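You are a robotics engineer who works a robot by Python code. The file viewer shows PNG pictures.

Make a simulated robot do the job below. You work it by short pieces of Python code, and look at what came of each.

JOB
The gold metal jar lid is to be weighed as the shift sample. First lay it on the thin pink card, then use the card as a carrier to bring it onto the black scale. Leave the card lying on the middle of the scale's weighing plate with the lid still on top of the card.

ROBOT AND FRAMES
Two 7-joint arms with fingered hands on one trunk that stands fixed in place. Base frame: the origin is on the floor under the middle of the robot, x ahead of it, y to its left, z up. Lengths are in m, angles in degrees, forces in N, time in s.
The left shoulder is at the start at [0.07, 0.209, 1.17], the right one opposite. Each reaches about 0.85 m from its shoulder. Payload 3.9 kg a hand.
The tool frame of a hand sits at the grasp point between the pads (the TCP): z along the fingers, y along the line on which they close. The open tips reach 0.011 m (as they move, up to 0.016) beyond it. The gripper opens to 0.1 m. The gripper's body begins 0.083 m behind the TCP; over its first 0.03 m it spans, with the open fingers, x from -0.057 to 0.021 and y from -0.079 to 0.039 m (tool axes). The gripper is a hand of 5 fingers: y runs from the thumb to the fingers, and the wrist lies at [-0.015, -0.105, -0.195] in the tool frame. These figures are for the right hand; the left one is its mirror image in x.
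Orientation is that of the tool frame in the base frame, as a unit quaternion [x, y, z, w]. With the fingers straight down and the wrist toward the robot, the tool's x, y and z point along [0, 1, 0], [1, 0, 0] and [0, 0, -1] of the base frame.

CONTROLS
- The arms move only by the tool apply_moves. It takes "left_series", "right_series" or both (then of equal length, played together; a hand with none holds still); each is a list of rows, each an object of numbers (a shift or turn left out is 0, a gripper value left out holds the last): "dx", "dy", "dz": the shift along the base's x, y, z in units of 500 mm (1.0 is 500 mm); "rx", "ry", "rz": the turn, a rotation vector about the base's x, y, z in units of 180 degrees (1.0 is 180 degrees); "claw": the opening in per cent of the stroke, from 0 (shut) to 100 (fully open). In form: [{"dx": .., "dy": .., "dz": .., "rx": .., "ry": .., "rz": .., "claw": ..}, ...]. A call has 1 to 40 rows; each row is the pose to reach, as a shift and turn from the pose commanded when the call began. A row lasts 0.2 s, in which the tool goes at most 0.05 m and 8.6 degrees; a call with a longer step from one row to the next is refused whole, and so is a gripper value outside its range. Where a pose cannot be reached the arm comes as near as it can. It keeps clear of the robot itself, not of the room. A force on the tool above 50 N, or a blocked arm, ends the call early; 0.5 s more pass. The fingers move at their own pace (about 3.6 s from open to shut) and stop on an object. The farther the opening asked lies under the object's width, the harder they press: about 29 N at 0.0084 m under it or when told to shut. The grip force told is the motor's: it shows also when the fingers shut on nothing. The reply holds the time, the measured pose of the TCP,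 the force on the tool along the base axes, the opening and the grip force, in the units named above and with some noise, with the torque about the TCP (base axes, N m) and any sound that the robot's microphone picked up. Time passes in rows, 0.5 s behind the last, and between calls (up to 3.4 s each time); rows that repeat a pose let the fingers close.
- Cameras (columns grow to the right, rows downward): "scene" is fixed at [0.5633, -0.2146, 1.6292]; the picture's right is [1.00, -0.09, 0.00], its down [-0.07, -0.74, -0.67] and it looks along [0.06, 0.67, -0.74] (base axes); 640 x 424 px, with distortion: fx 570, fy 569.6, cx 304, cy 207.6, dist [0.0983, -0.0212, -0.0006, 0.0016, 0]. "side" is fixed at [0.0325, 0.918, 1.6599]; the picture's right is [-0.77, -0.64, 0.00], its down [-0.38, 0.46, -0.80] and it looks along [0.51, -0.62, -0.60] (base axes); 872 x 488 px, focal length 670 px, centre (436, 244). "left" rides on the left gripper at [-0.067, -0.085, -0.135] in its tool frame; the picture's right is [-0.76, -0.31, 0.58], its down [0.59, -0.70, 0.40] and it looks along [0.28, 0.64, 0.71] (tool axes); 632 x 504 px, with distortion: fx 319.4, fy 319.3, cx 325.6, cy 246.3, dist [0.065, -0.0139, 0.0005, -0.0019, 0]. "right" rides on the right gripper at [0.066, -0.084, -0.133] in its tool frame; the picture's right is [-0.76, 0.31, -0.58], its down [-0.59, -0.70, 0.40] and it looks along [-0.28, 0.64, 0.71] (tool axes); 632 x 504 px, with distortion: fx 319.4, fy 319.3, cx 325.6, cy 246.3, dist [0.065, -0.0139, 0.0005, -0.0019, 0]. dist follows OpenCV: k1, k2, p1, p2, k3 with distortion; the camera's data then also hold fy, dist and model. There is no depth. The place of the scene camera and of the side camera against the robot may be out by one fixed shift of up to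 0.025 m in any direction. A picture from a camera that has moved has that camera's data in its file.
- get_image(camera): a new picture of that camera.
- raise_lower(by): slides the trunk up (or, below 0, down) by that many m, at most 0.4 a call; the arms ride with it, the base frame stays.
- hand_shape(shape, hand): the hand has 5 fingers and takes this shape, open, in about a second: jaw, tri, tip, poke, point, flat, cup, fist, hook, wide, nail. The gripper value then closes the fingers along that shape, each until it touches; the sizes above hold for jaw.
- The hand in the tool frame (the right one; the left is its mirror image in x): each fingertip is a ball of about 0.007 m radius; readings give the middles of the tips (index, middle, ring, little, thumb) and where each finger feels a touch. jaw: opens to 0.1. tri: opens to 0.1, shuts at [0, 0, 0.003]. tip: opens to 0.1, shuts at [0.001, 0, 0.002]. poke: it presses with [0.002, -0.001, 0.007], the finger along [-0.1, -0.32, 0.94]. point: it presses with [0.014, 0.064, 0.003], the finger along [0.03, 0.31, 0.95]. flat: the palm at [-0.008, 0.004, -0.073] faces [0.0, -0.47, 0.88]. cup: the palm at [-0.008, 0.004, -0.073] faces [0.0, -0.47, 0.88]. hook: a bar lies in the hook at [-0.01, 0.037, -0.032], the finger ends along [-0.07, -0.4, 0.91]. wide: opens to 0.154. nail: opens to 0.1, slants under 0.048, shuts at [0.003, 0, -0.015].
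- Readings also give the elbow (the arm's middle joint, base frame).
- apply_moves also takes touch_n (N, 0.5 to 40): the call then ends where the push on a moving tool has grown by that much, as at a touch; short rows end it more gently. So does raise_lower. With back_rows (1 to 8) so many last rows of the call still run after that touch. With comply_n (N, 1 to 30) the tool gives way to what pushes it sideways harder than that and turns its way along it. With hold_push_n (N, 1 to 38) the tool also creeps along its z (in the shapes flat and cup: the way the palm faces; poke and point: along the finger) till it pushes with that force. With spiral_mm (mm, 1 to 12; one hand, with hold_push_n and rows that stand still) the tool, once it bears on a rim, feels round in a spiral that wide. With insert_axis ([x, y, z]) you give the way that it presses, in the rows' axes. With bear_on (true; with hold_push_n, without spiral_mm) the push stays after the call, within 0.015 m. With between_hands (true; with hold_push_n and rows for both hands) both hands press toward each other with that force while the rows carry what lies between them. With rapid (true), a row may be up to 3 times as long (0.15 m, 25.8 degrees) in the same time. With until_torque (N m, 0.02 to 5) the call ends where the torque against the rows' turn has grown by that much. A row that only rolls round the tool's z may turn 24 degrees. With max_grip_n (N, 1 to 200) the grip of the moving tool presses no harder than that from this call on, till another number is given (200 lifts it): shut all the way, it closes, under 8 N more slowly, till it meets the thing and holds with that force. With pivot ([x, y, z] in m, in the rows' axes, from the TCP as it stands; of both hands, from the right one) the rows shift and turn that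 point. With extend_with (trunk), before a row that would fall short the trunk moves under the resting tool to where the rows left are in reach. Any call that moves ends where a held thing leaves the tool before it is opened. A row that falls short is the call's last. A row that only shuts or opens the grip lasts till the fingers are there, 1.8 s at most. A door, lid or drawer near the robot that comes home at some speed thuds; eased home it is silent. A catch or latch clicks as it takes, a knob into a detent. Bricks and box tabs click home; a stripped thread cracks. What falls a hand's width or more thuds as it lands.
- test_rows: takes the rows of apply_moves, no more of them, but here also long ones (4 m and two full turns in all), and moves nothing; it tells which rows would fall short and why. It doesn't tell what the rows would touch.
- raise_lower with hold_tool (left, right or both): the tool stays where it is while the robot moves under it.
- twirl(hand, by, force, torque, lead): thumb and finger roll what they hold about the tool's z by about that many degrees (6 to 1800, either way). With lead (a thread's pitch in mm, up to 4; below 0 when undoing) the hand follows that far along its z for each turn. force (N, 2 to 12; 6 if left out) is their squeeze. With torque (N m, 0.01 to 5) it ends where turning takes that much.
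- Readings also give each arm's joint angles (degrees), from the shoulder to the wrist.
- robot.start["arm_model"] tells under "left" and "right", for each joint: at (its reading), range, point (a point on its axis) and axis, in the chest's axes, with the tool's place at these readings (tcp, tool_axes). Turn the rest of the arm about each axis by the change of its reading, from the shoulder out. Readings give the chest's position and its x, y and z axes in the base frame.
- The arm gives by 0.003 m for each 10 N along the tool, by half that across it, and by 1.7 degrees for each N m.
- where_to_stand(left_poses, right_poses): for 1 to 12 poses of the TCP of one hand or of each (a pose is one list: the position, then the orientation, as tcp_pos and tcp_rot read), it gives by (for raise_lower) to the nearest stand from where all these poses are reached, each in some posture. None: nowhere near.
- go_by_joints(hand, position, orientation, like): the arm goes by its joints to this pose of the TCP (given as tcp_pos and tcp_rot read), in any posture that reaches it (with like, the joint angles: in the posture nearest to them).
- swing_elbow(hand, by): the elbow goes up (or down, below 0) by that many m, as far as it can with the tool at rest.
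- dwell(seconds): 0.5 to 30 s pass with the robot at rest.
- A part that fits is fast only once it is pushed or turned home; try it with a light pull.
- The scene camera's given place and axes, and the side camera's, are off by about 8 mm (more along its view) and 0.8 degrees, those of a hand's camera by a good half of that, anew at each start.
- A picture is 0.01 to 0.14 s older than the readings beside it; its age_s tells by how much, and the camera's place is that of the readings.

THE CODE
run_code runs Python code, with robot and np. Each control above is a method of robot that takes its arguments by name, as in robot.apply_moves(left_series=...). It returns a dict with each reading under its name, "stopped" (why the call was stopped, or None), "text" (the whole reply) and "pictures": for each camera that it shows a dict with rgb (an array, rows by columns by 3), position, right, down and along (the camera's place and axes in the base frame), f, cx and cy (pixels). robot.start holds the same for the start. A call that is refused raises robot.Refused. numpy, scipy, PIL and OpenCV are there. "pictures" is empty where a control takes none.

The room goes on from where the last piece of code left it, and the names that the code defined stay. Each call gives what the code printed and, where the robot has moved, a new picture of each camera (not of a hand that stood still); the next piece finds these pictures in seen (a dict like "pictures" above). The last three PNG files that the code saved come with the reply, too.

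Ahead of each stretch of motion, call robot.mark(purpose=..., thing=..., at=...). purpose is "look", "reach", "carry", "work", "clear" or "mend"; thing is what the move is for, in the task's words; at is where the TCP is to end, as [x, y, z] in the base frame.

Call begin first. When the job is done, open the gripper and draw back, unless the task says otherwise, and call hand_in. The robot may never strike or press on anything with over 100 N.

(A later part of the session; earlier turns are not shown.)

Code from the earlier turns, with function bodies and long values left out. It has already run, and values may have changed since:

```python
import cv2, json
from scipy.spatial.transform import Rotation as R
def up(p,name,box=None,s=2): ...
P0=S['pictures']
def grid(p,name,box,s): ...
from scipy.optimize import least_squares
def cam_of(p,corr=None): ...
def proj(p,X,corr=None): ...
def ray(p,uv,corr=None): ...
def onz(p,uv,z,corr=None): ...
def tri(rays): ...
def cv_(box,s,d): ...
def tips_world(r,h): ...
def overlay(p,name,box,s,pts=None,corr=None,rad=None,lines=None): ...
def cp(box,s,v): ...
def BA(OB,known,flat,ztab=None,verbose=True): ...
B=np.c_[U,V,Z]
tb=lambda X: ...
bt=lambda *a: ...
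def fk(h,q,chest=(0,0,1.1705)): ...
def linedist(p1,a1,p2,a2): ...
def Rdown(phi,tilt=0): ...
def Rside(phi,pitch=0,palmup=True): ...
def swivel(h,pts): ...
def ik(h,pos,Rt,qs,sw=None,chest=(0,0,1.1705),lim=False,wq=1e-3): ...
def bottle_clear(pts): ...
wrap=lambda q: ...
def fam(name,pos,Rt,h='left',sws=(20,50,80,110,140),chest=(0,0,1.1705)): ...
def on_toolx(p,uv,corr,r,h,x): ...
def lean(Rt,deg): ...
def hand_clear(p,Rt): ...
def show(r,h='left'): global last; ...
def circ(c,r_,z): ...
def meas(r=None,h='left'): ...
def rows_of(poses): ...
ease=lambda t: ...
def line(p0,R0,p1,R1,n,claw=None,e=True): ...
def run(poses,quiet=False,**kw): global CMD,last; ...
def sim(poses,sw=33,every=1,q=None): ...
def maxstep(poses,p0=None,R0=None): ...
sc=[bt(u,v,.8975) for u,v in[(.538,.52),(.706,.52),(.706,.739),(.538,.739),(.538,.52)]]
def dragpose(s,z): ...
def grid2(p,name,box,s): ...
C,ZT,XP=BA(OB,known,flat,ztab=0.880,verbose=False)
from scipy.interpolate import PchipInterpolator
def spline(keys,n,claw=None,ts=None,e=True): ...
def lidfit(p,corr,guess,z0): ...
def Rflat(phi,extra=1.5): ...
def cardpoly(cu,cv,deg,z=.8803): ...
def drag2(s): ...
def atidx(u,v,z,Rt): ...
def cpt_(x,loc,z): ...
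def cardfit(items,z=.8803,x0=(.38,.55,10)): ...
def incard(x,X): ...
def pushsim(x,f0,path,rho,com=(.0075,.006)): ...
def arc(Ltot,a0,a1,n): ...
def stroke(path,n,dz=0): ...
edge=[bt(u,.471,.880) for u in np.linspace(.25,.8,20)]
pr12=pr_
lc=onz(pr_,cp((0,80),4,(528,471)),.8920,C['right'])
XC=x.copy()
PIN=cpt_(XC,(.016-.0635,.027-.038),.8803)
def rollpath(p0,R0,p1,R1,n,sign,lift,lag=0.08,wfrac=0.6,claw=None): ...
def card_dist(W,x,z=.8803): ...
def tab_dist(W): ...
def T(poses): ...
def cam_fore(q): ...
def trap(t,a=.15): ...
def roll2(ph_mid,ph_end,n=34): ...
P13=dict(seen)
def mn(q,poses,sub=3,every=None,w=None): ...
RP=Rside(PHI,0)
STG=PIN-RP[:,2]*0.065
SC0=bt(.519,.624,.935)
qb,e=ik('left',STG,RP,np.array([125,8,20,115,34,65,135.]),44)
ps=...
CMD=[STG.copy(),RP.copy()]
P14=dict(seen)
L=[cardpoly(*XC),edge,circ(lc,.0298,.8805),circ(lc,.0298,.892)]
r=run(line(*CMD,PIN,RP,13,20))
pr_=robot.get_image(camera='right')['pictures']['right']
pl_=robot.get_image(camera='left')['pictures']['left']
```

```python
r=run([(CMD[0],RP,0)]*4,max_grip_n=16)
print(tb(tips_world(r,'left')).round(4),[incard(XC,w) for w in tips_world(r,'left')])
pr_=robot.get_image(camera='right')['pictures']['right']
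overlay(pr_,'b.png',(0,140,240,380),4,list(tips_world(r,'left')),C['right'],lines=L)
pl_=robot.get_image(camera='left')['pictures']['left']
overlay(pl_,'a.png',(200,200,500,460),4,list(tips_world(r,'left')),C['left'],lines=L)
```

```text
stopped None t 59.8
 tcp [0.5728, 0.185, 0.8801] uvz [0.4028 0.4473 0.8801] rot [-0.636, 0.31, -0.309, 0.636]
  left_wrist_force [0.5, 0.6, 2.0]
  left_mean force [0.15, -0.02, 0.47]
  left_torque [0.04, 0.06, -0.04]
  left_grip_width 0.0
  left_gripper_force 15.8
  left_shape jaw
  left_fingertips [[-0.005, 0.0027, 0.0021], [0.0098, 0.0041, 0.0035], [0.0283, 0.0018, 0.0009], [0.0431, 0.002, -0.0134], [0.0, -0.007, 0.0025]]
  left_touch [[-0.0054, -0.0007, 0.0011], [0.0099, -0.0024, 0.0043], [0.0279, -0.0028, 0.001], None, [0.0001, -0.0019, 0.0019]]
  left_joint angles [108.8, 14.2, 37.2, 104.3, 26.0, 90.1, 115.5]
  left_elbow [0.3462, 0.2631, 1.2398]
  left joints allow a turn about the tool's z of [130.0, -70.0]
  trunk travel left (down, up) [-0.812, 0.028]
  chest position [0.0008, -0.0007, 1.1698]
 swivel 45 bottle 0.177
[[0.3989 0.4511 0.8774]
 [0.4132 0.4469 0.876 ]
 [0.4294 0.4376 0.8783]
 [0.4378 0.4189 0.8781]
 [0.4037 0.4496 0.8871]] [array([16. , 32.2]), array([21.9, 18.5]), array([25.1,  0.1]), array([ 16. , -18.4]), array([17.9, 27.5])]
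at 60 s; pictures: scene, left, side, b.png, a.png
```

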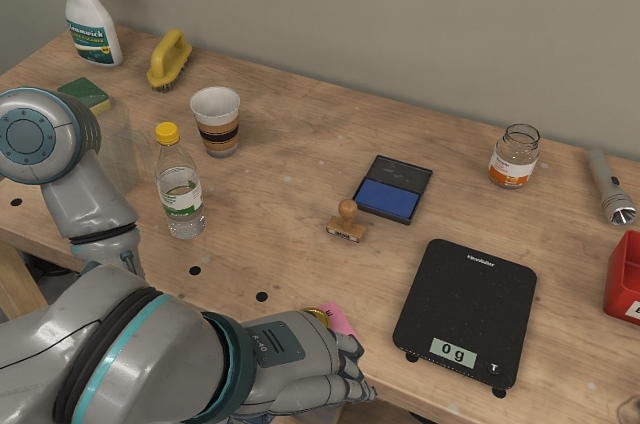

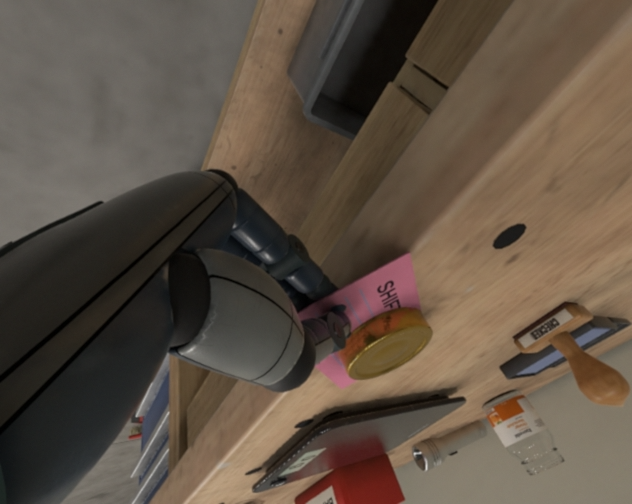

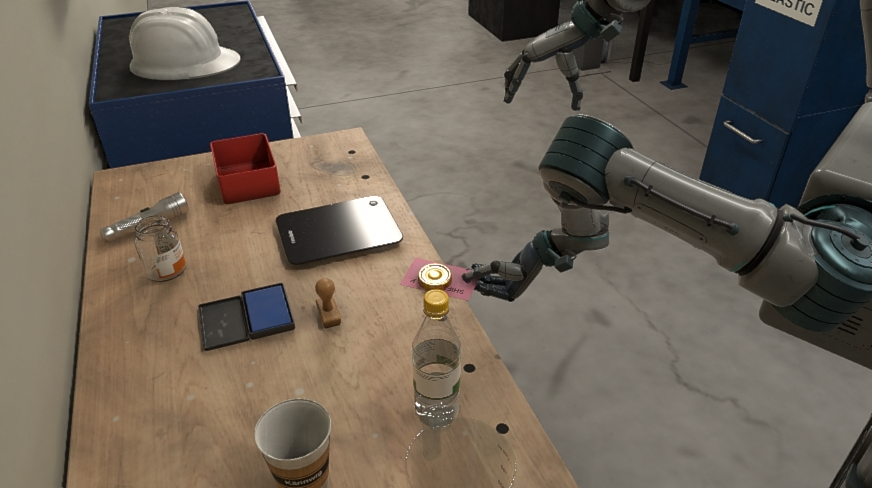

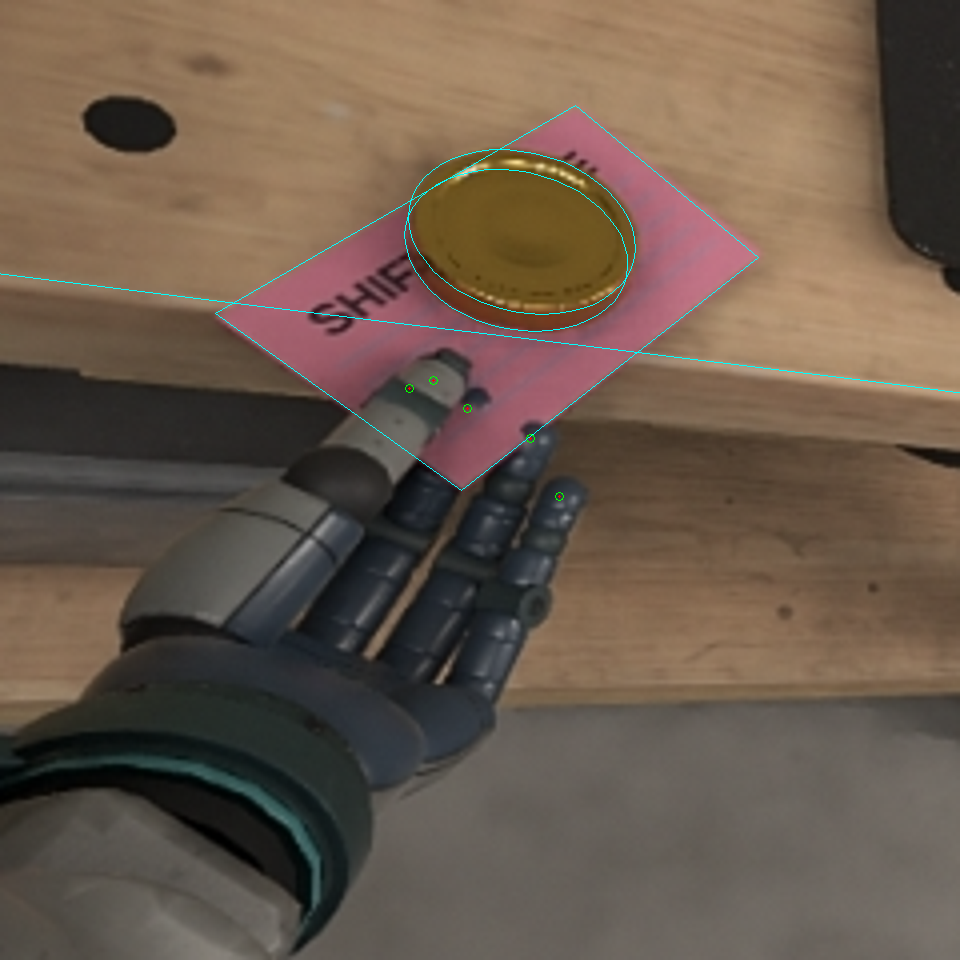

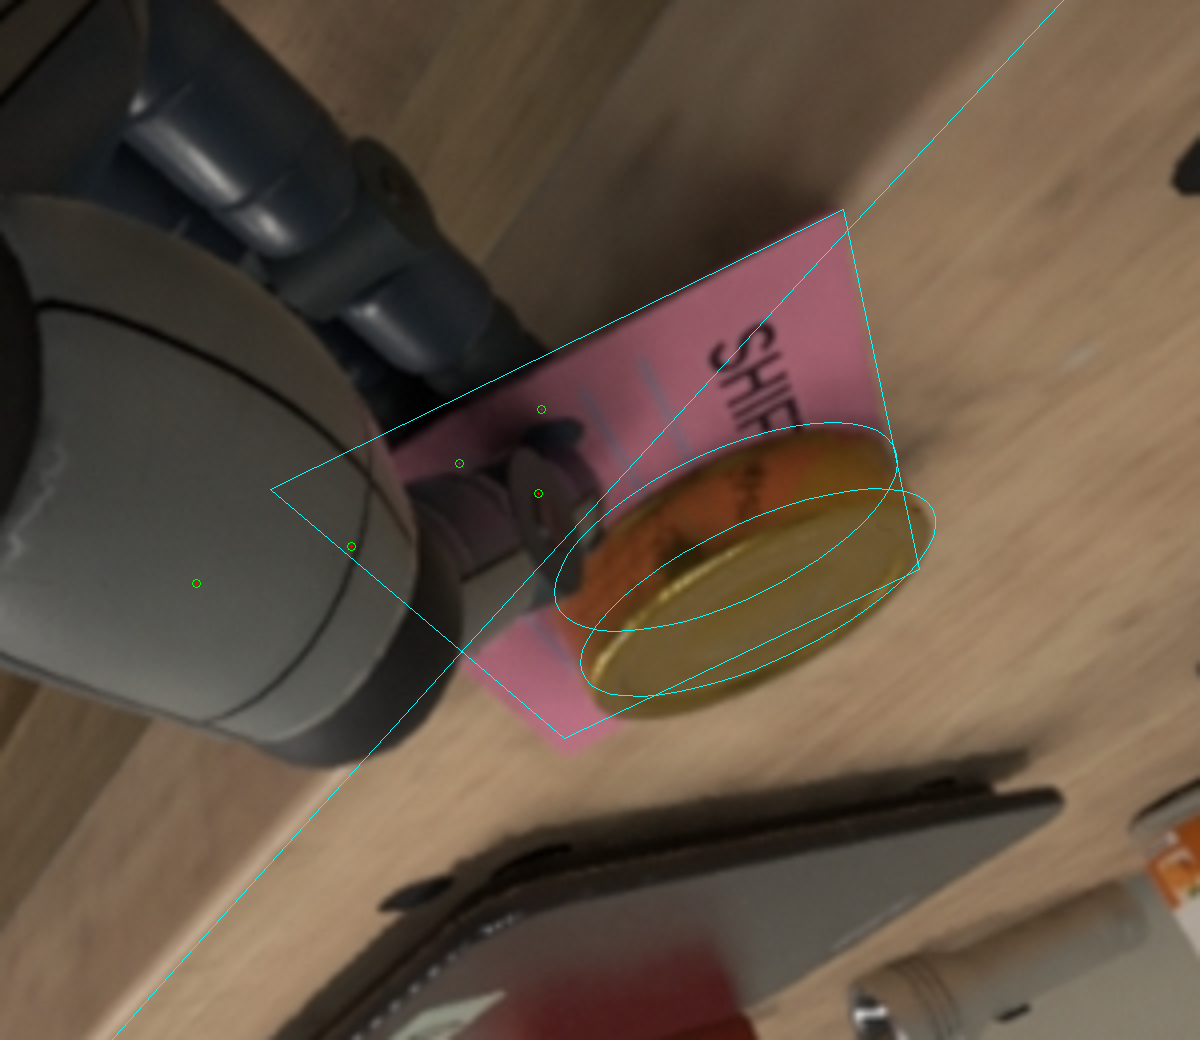

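```python
P15=dict(seen);P15['right']=pr_;R15=r
from scipy.ndimage import map_coordinates,gaussian_filter
def pinkness(p):
    lab=cv2.cvtColor(p['rgb'].astype(np.float32)/255,cv2.COLOR_RGB2LAB)
    return gaussian_filter(lab[...,1]-0.6*np.maximum(lab[...,2],0),0.5)
CORN=np.array([[-1,1,0],[1,1,0],[1,-1,0],[-1,-1,0],[-1,1,0]])*[.0635,.038,0]
def cardR(y): return B@R.from_euler('ZYX',y[3:],degrees=True).as_matrix()
def cardW(y,loc): return bt(y[:3])+np.atleast_2d(loc)@cardR(y).T
def fit6(pics,y0,rng=5,fixflat=None,bias=None,verbose=True):
    y=np.array(y0,float);pk={c:pinkness(p) for c,p in pics.items()};bias=bias or {}
    for it,rg in enumerate((rng,3,2.5)):
        S_=[]
        for c,p in pics.items():
            locs=[];uvs=[];ns=[]
            cen=proj(p,cardW(y,[0,0,0]),C[c])
            for a,b in zip(CORN,CORN[1:]):
                for t in np.linspace(.06,.94,22):
                    l=a+(b-a)*t;uv=proj(p,cardW(y,l),C[c])+bias.get(c,0);d=proj(p,cardW(y,l+(b-a)*.01),C[c])+bias.get(c,0)-uv;nn=np.array([-d[1],d[0]])/np.linalg.norm(d)
                    if nn@(uv-cen)<0: nn=-nn
                    s=np.arange(-rg,rg+.01,.25);v=map_coordinates(pk[c],[uv[1]+s*nn[1],uv[0]+s*nn[0]],order=1)
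                    if v[0]<17 or v[-1]>8: continue
                    o=np.round(uv+nn*rg).astype(int)
                    if not(0<=o[0]<p['rgb'].shape[1] and 0<=o[1]<p['rgb'].shape[0]): continue
                    th=(v[0]+v[-1])/2;k=np.argmax(v<th);s0=s[k-1]+.25*(v[k-1]-th)/(v[k-1]-v[k])
                    locs.append(l);uvs.append(uv+s0*nn);ns.append(nn)
            if len(locs)>3: S_.append((c,np.array(locs),np.array(uvs),np.array(ns)))
        def res(y):
            r_=np.concatenate([((proj(pics[c],cardW(y,l),C[c])+bias.get(c,0)-u)*n_).sum(1) for c,l,u,n_ in S_])
            if fixflat is not None: r_=np.r_[r_,np.repeat([(y[2]-fixflat)*3000,y[4]*5,y[5]*5],30)]
            return r_
        sol=least_squares(res,y,x_scale=[.001]*3+[1]*3,loss='cauchy',f_scale=0.8 if it else 2);y=sol.x
    if verbose: print('card u,v,z',y[:3].round(4),'yaw,pitch(down+),roll(far side up+)',y[3:].round(1),{c:(len(l),round(float(np.median(np.abs(((proj(pics[c],cardW(y,l),C[c])+bias.get(c,0)-u)*n_).sum(1)))),2)) for c,l,u,n_ in S_},'corner z',cardW(y,CORN[:4])[:,2].round(4))
    return y
Y0=np.r_[XC[:2],.8803,XC[2],0,0]
fit6({'side':P14['side'],'left':P13['left'],'right':pr12},Y0)
Y=fit6({k:P15[k] for k in('side','left','right')},Y0)
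Y=fit6({k:P15[k] for k in('side','right')},Y0)
def grab(cs=('left','right','side','scene')): return {c:robot.get_image(camera=c)['pictures'][c] for c in cs}
```

```text
card u,v,z [0.4252 0.4918 0.8794] yaw,pitch(down+),roll(far side up+) [50.4 -0.9 -0.1] {'side': (67, 0.3), 'left': (56, 0.11), 'right': (80, 0.17)} corner z [0.8784 0.8804 0.8805 0.8785]
card u,v,z [0.4253 0.4911 0.8817] yaw,pitch(down+),roll(far side up+) [50.  -0.5 -2.4] {'side': (52, 0.41), 'left': (33, 0.11), 'right': (71, 0.14)} corner z [0.8795 0.8806 0.8838 0.8828]
card u,v,z [0.4252 0.491  0.8813] yaw,pitch(down+),roll(far side up+) [50.1 -1.3 -2.5] {'side': (53, 0.43), 'right': (72, 0.23)} corner z [0.8782 0.8811 0.8844 0.8816]
at 60 s; pictures: none, as the robot has not moved
```

```python
robot.mark(purpose='carry',thing='thin pink card with the lid, onto the black scale',at=[float(v) for v in bt(.519,.624,.915)])
ax=cardR(Y)[:,0]
Rn=R.from_rotvec(ax*np.radians(3.0)).as_matrix()@CMD[1]
r=run(line(*CMD,CMD[0]+[0,0,.008],Rn,5))
G_=grab()
Y=fit6({k:G_[k] for k in('side','left','right')},Y+[0,0,.006,0,2,2],rng=7)
def ov(G_,Y,extra=[]):
    Ls=[list(cardW(Y,CORN))]+extra
    for c,nm in(('left','a.png'),('right','b.png'),('side','c.png')):
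        u=proj(G_[c],cardW(Y,[-.015,0,0]),C[c]).astype(int);w=dict(left=130,right=110,side=90)[c]
        overlay(G_[c],nm,(u[0]-w,u[1]-int(w*.8),u[0]+w,u[1]+int(w*.8)),500/w,list(tips_world(last,'left')),C[c],lines=Ls)
ov(G_,Y)
```

```text
stopped None t 61.0
 tcp [0.5723, 0.1841, 0.8901] uvz [0.4028 0.4463 0.8901] rot [-0.623, 0.323, -0.297, 0.647]
  left_wrist_force [0.5, -1.5, -0.2]
  left_torque [0.01, -0.02, 0.0]
  left_grip_width 0.0
  left_gripper_force 15.8
  left_shape jaw
  left_fingertips [[-0.0046, 0.004, 0.0012], [0.0098, 0.0041, 0.0035], [0.0282, 0.0015, -0.0004], [0.0431, 0.002, -0.0134], [0.0005, -0.0076, 0.0017]]
  left_touch [[-0.0058, -0.0008, 0.0006], [0.0094, -0.0024, 0.0037], [0.0279, -0.0047, -0.0007], None, [-0.0008, -0.0018, 0.0025]]
  left_joint angles [109.9, 13.0, 36.9, 104.1, 27.6, 91.5, 112.8]
  left_elbow [0.3477, 0.2561, 1.2486]
  left joints allow a turn about the tool's z of [130.0, -80.0]
  trunk travel left (down, up) [-0.812, 0.028]
  chest position [0.001, -0.0008, 1.1698]
 swivel 43 bottle 0.184
card u,v,z [0.4254 0.4905 0.8875] yaw,pitch(down+),roll(far side up+) [48.8  0.4 -4.4] {'side': (53, 0.46), 'left': (34, 0.23), 'right': (71, 0.29)} corner z [0.885  0.8841 0.8899 0.8908]
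at 61 s; pictures: scene, left, side, a.png, b.png, c.png
```

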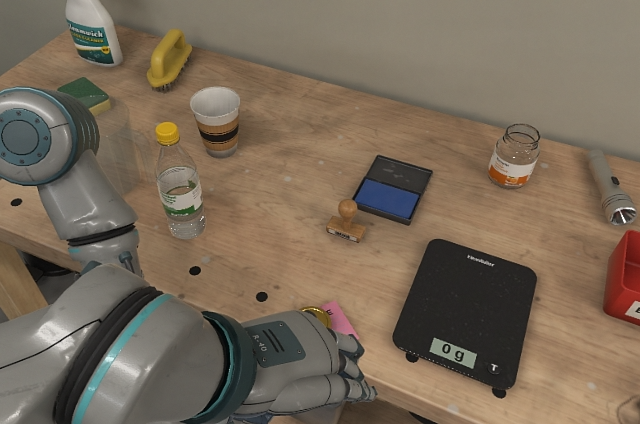

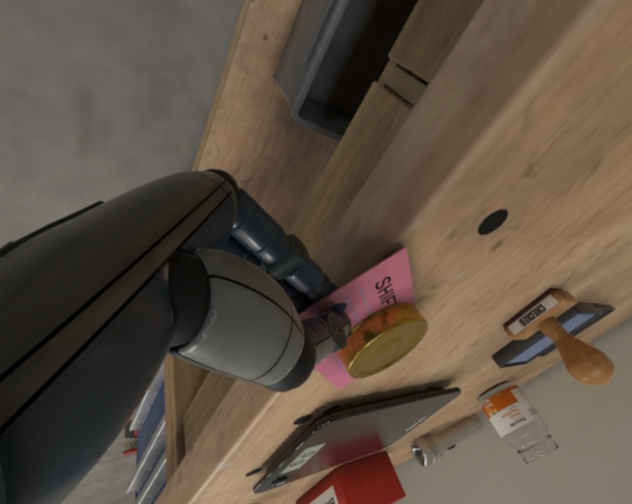

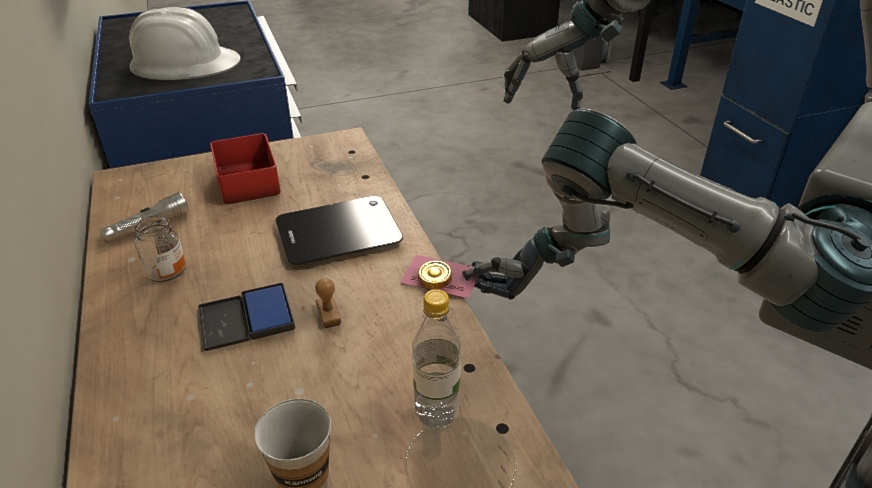

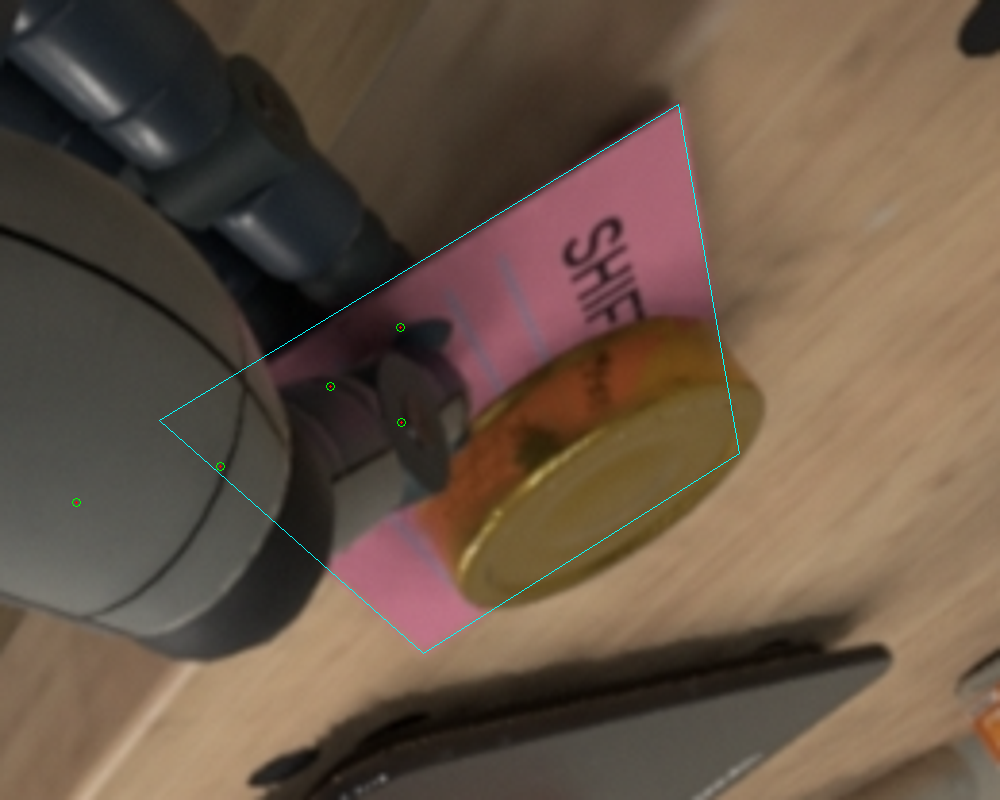

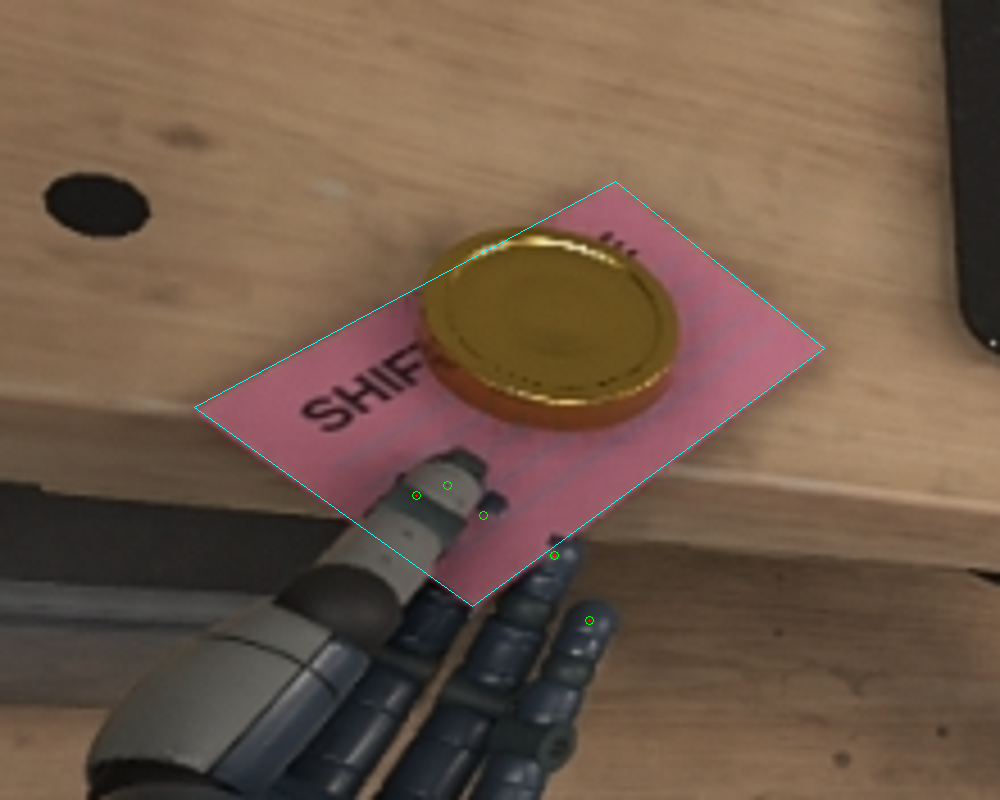

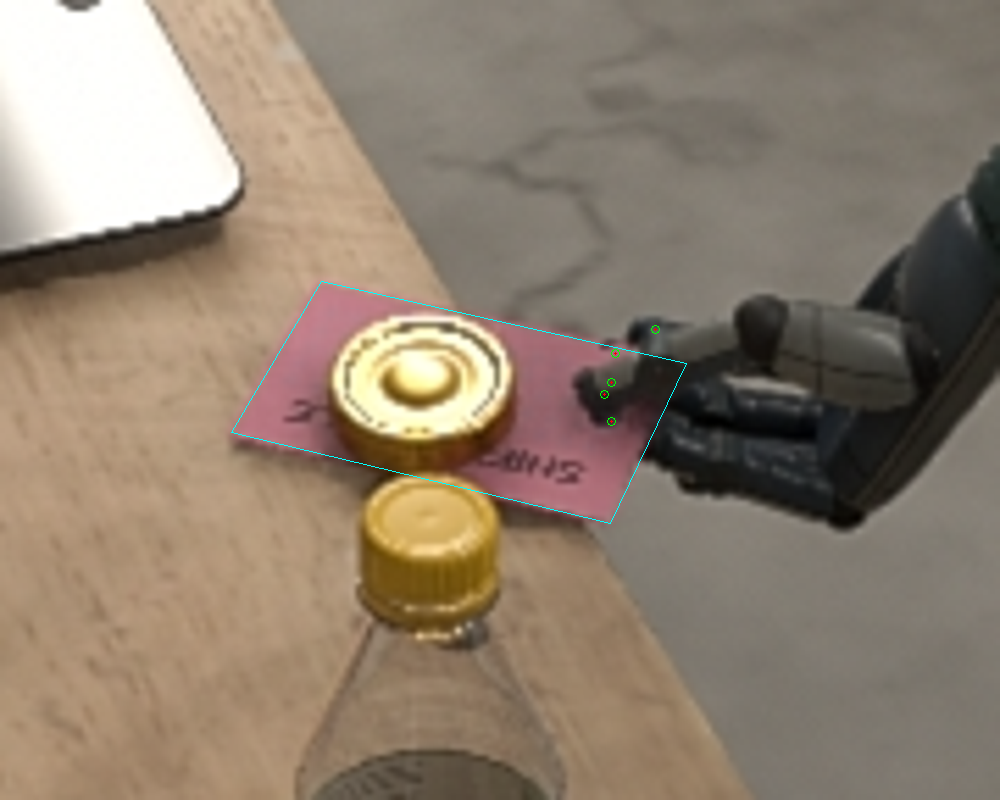

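```python
def rel(Y,r):
    p,Rt=meas(r);Rr=Rt.T@cardR(Y);print('t',r['clock'],'in tool: centre',(Rt.T@(bt(Y[:3])-p)).round(4),'normal',Rr[:,2].round(3),'axis',Rr[:,0].round(3));return Rt.T@(bt(Y[:3])-p),Rr
rel(Y,last)
ax=cardR(Y)[:,0]
Rn=R.from_rotvec(ax*np.radians(4.5)).as_matrix()@CMD[1]
r=run(line(*CMD,CMD[0]+[0,0,.018],Rn,5))
G_=grab()
Y=fit6({k:G_[k] for k in('side','left','right')},Y+[0,0,.018,0,0,3],rng=7);rel(Y,r)
ov(G_,Y)
```

```text
t 61.0 in tool: centre [0.0046 0.0031 0.0494] normal [-0.118 -0.992  0.047] axis [0.331 0.005 0.944]
stopped None t 62.2
 tcp [0.5733, 0.1851, 0.9068] uvz [0.4032 0.4477 0.9068] rot [-0.602, 0.342, -0.278, 0.665]
  left_wrist_force [-0.7, 0.1, 0.0]
  left_torque [0.01, 0.0, 0.0]
  left_grip_width 0.0
  left_gripper_force 16.0
  left_shape jaw
  left_fingertips [[-0.0046, 0.004, 0.0012], [0.0098, 0.0041, 0.0035], [0.0282, 0.0015, -0.0004], [0.0431, 0.002, -0.0134], [0.0005, -0.0076, 0.0017]]
  left_touch [[-0.0058, -0.0007, 0.0007], [0.0101, -0.003, 0.004], [0.0266, -0.0053, 0.0004], None, [-0.0002, -0.0024, 0.0016]]
  left_joint angles [112.1, 11.0, 36.5, 104.0, 30.4, 94.0, 107.9]
  left_elbow [0.3428, 0.2473, 1.2565]
  left joints allow a turn about the tool's z of [120.0, -80.0]
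  trunk travel left (down, up) [-0.812, 0.028]
  chest position [0.0009, -0.0006, 1.1698]
 swivel 41 bottle 0.198
card u,v,z [0.4267 0.4892 0.9065] yaw,pitch(down+),roll(far side up+) [48.5  0.9 -2. ] {'side': (52, 0.5), 'left': (36, 0.38), 'right': (70, 0.38)} corner z [0.9063 0.9042 0.9068 0.9089]
t 62.2 in tool: centre [0.0063 0.0014 0.0473] normal [-0.147 -0.987  0.067] axis [0.335 0.014 0.942]
at 62 s; pictures: scene, left, side, a.png, b.png, c.png
```

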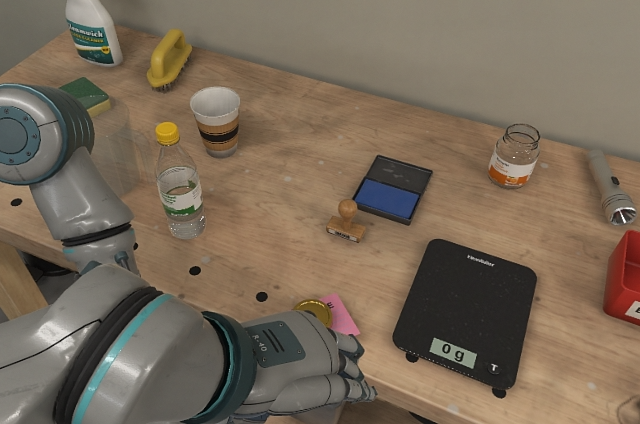

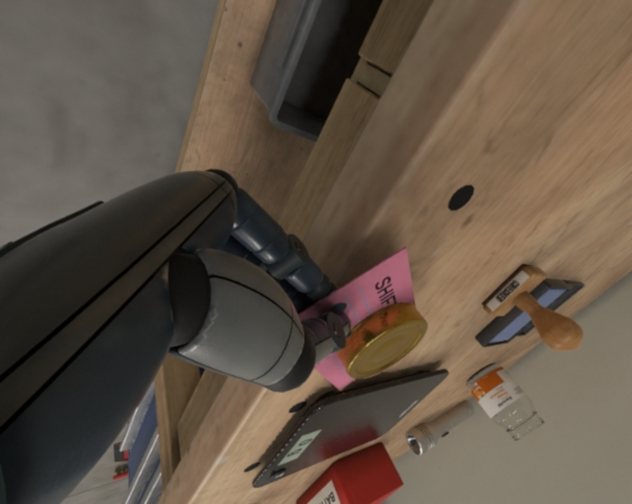

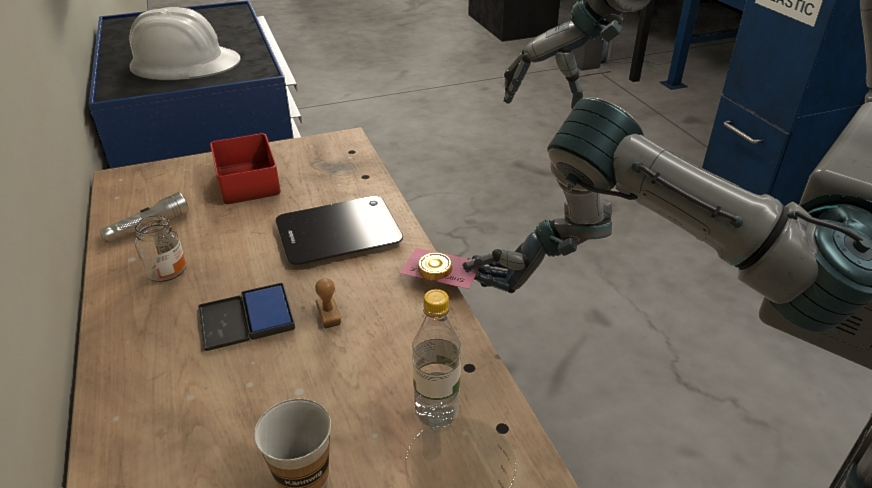

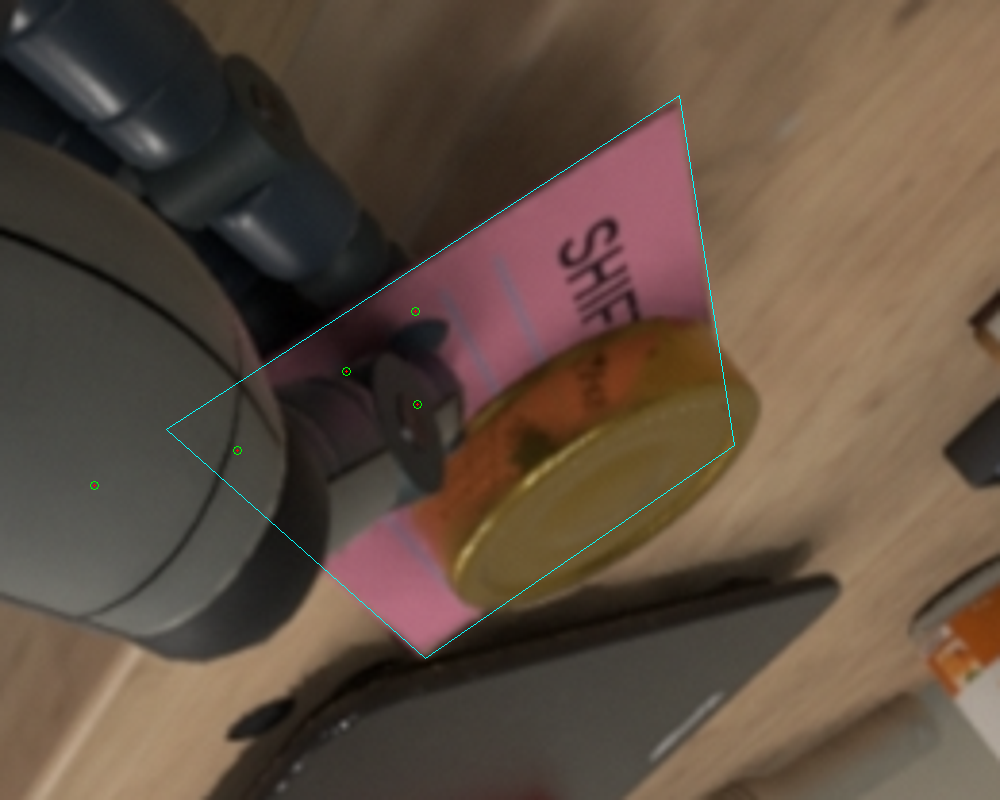

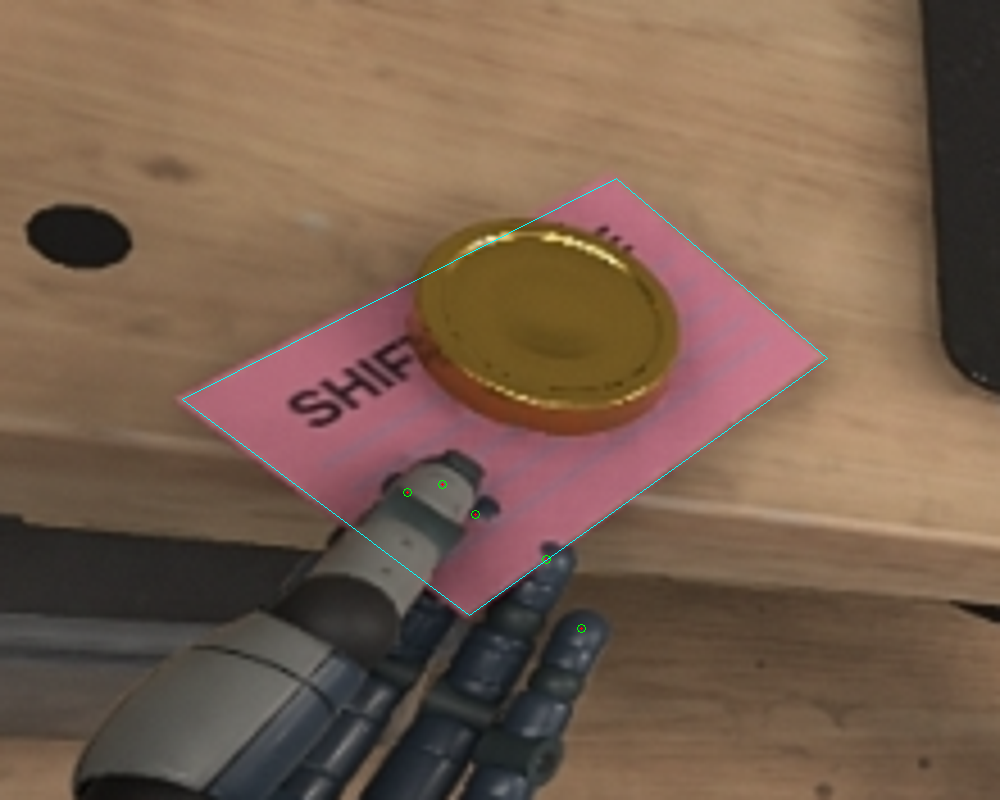

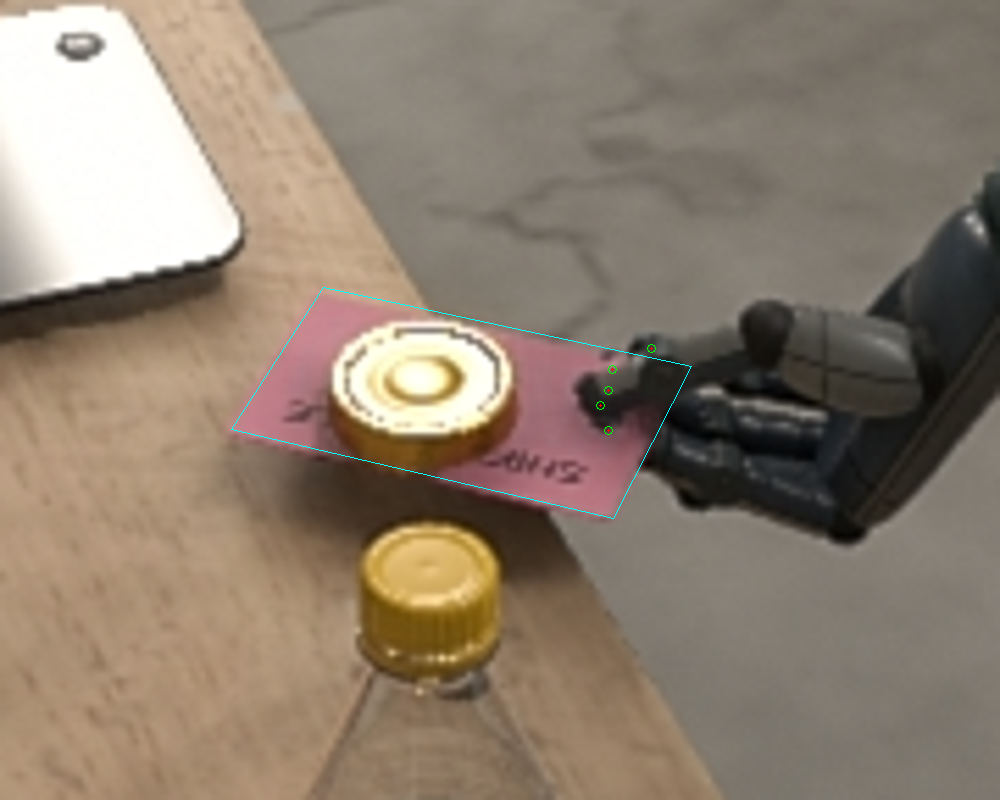

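```python
ZS=0.8975
e_=[tb(onz(P0['scene'],cp((160,140),4,v),ZS,C['scene'])).round(4) for v in [(1070,425),(935,775),(1140,398),(1475,507),(1507,560),(1422,960),(970,835),(1370,990)]];print(e_)
cc_t=np.array([0.0053,0.0022,0.0486]);nz=np.array([-0.125,-0.991,0.052]);nz/=np.linalg.norm(nz);axx=np.array([0.333,0.008,0.943]);axx-=nz*(axx@nz);axx/=np.linalg.norm(axx)
Rc_t=np.c_[axx,np.cross(nz,axx),nz]
def Rhand(yaw,pitch,roll): return cardR(np.r_[0,0,0,yaw,pitch,roll])@Rc_t.T
print('now',R.from_matrix(B.T@CMD[1]@Rc_t).as_euler('ZYX',degrees=True))
def fingers(op):
    out=[]
    for xm,ym,zm,xt,zt,l1,l2 in[(-.008,.028,-.078,-.006,.003,.048,.037),(.013,.031,-.0815,.011,.004,.050,.043),(.032,.029,-.082,.0275,0.0,.050,.040),(.05,.026,-.083,.043,-.014,.0445,.032)]:
        yt=0.004 if op<=0 else 0.0075+0.0005*op
        d=np.hypot(yt-ym,zt-zm);a=np.arccos(min(1,(l1*l1+d*d-l2*l2)/(2*l1*d)))+np.arctan2(yt-ym,zt-zm)
        out+=[(np.array([xm,ym,zm]),.01),(np.array([(xm+xt)/2,ym+l1*np.sin(a),zm+l1*np.cos(a)]),.009),(np.array([xt,yt,zt]),.0065)]
    return out
def under(p,Rt,op): return min(tab_dist(p+Rt@f)-r_ for f,r_ in fingers(op))
SC1=bt(.517,.626,.926);RS1=Rhand(0,5,0)
y0=R.from_matrix(B.T@CMD[1]@Rc_t).as_euler('ZYX',degrees=True)
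n=19;carry=[];t0=tb(CMD[0]);t1=tb(SC1)
zf=PchipInterpolator([0,.25,.7,1],[t0[2],.938,.94,t1[2]])
for i in range(1,n+1):
    t=i/n;s=ease(t);s2=ease(np.clip((t-.6)/.4,0,1))
    p=t0+(t1-t0)*s;p[2]=zf(t)
    carry.append((bt(p),Rhand(y0[0]*(1-s),y0[1]*(1-s)+5*s2,y0[2]*(1-s)),None))
print(maxstep(carry),[int(1000*under(p,Rt,0)) for p,Rt,_ in carry]);print(T(carry))
q=mn(last['left_joint angles'],carry,every=3)
Rp=Rside(-17,24)
later=line(SC1,RS1,bt(.528,.63,.92),Rside(-12,24),6,e=False)+line(bt(.528,.63,.92),Rside(-12,24),bt(.56,.665,.945),Rp,6,e=False)
mn(q,later,every=3);print(T(carry+later))
```

```text
[array([0.5379, 0.7149, 0.8975]), array([0.5383, 0.5384, 0.8975]), array([0.5598, 0.7407, 0.8975]), array([0.6912, 0.7407, 0.8975]), array([0.7063, 0.7199, 0.8975]), array([0.706 , 0.5407, 0.8975]), array([0.5567, 0.5209, 0.8975]), array([0.6925, 0.5227, 0.8975])]
now [48.75203037  0.50180327 -0.26894287]
(np.float64(0.017472135973642614), np.float64(4.02628240514173)) [30, 37, 39, 35, 28, 21, 19, 17, 13, 13, 13, 13, 13, 14, 14, 12, 10, 8, 4]
every row is in reach
   0 [0.404 0.449 0.916] [114.  12.  37. 105.  31.  94. 107.] sw 41 bot 0.2 cam 0.085
   3 [0.415 0.467 0.937] [117.  16.  36. 107.  29.  89. 104.] sw 41 bot 0.193 cam 0.087
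   6 [0.437 0.501 0.939] [118.  22.  33. 107.  23.  77. 102.] sw 42 bot 0.162 cam 0.092
   9 [0.465 0.544 0.94 ] [118.  30.  30. 103.  17.  60. 100.] sw 43 bot 0.119 cam 0.1
   12 [0.491 0.586 0.94 ] [116.  36.  30.  94.  15.  40.  97.] sw 45 bot 0.084 cam 0.104
   15 [0.51  0.615 0.936] [114.  36.  28.  84.  22.  22.  94.] sw 42 bot 0.068 cam 0.104
   18 [0.517 0.626 0.926] [113.  34.  26.  79.  26.  14.  93.] sw 39 bot 0.064 cam 0.104
   0 [0.519 0.627 0.925] [116.  26.  17.  77.  38.   7.  95.] sw 28 bot 0.087 cam 0.104
   3 [0.524 0.629 0.922] [117.   4. -10.  67.  55. -23. 125.] sw -7 bot 0.144 cam 0.104
   6 [0.533 0.636 0.924] [111.   1. -17.  53.  53. -42. 145.] sw -16 bot 0.158 cam 0.104
   9 [0.549 0.653 0.937] [105.   4. -18.  39.  52. -51. 151.] sw -17 bot 0.149 cam 0.104
   11 [0.56  0.665 0.945] [ 96.   7. -18.  21.  52. -61. 158.] sw -17 bot 0.126 cam 0.104
every row is in reach
at 62 s; pictures: scene, side
```

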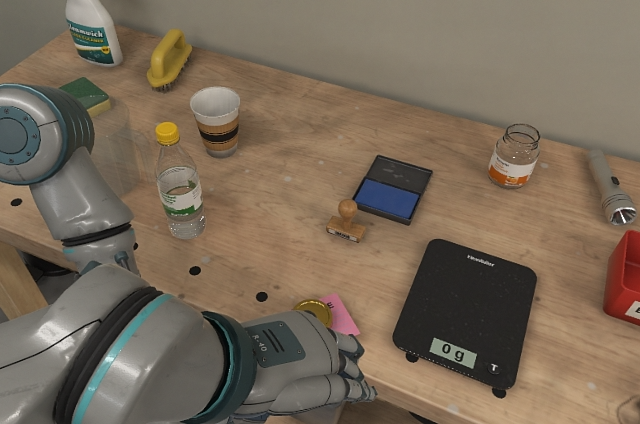

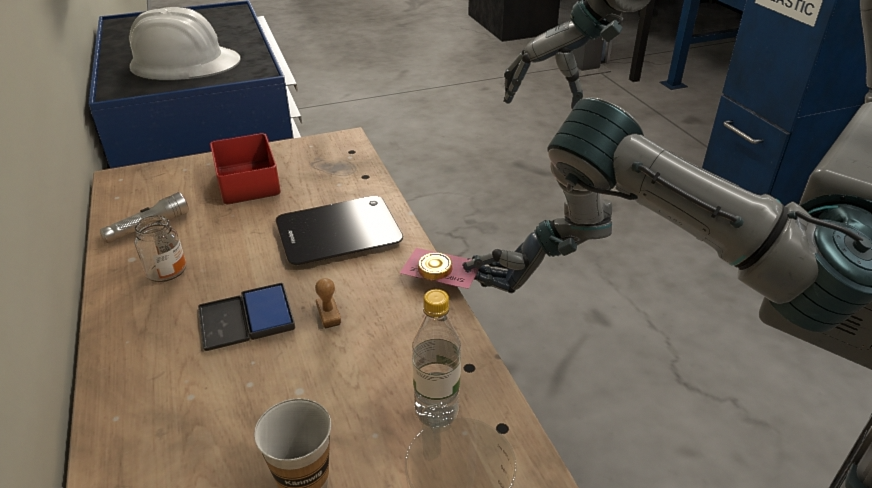

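```python
SC1=bt(.517,.627,.932);t1=tb(SC1);carry=[]
zf=PchipInterpolator([0,.28,.7,1],[t0[2],.943,.946,t1[2]])
for i in range(1,n+1):
    t=i/n;s=ease(t);s2=ease(np.clip((t-.6)/.4,0,1))
    p=t0+(t1-t0)*s;p[2]=zf(t)
    carry.append((bt(p),Rhand(y0[0]*(1-s),y0[1]*(1-s)+4*s2,y0[2]*(1-s)),None))
r=run(carry)
G_=grab()
def predY(r=None):
    p,Rt=meas(r);return np.r_[tb(p+Rt@cc_t),R.from_matrix(B.T@Rt@Rc_t).as_euler('ZYX',degrees=True)]
print(predY().round(4))
Y=fit6(G_,predY(),rng=6);rel(Y,r)
sc=[bt(u,v,ZS) for u,v in[(.538,.5215),(.706,.5215),(.706,.7405),(.538,.7405),(.538,.5215)]]
def ov(G_,Y,extra=[],cs=('left','right','scene')):
    Ls=[list(cardW(Y,CORN))]+extra
    for c,nm in zip(cs,('a.png','b.png','c.png')):
        u=proj(G_[c],cardW(Y,[-.04,0,0]),C[c]).astype(int);w=dict(left=140,right=100,side=90,scene=120)[c]
        overlay(G_[c],nm,(u[0]-w,u[1]-int(w*.8),u[0]+w,u[1]+int(w*.8)),550/w,list(tips_world(last,'left')),C[c],lines=Ls)
ov(G_,Y,[sc])
```

```text
stopped None t 66.4
 tcp [0.7623, 0.283, 0.9316] uvz [0.5176 0.6271 0.9316] rot [-0.411, 0.58, -0.51, 0.485]
  left_wrist_force [0.1, -0.7, -0.7]
  left_torque [0.01, 0.0, -0.01]
  left_grip_width 0.0
  left_gripper_force 15.8
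  left_shape jaw
  left_fingertips [[-0.0046, 0.004, 0.0012], [0.0098, 0.0041, 0.0035], [0.0284, -0.0006, -0.0003], [0.0431, 0.002, -0.0134], [0.0005, -0.0076, 0.0017]]
  left_touch [[-0.0061, -0.0004, 0.0013], [0.0101, -0.003, 0.004], [0.0263, -0.0051, -0.0001], None, [0.0006, -0.0015, 0.0017]]
  left_joint angles [112.1, 35.4, 28.6, 79.0, 24.7, 14.7, 91.9]
  left_elbow [0.3057, 0.3651, 1.2357]
  left joints allow a turn about the tool's z of [320.0, -110.0]
  trunk travel left (down, up) [-0.812, 0.028]
  chest position [0.0007, -0.0001, 1.1707]
 swivel 41 bottle 0.058
[ 0.5651  0.6383  0.9282 -0.23    3.6998 -0.1786]
card u,v,z [0.565  0.6392 0.9299] yaw,pitch(down+),roll(far side up+) [-0.3  3.8 -0.1] {'left': (33, 0.27), 'right': (65, 0.24), 'side': (42, 0.47), 'scene': (68, 0.27)} corner z [0.9341 0.9256 0.9258 0.9343]
t 66.4 in tool: centre [0.0042 0.0006 0.0488] normal [-0.123 -0.991  0.054] axis [0.335 0.009 0.942]
at 66 s; pictures: scene, left, side, a.png, b.png, c.png
```

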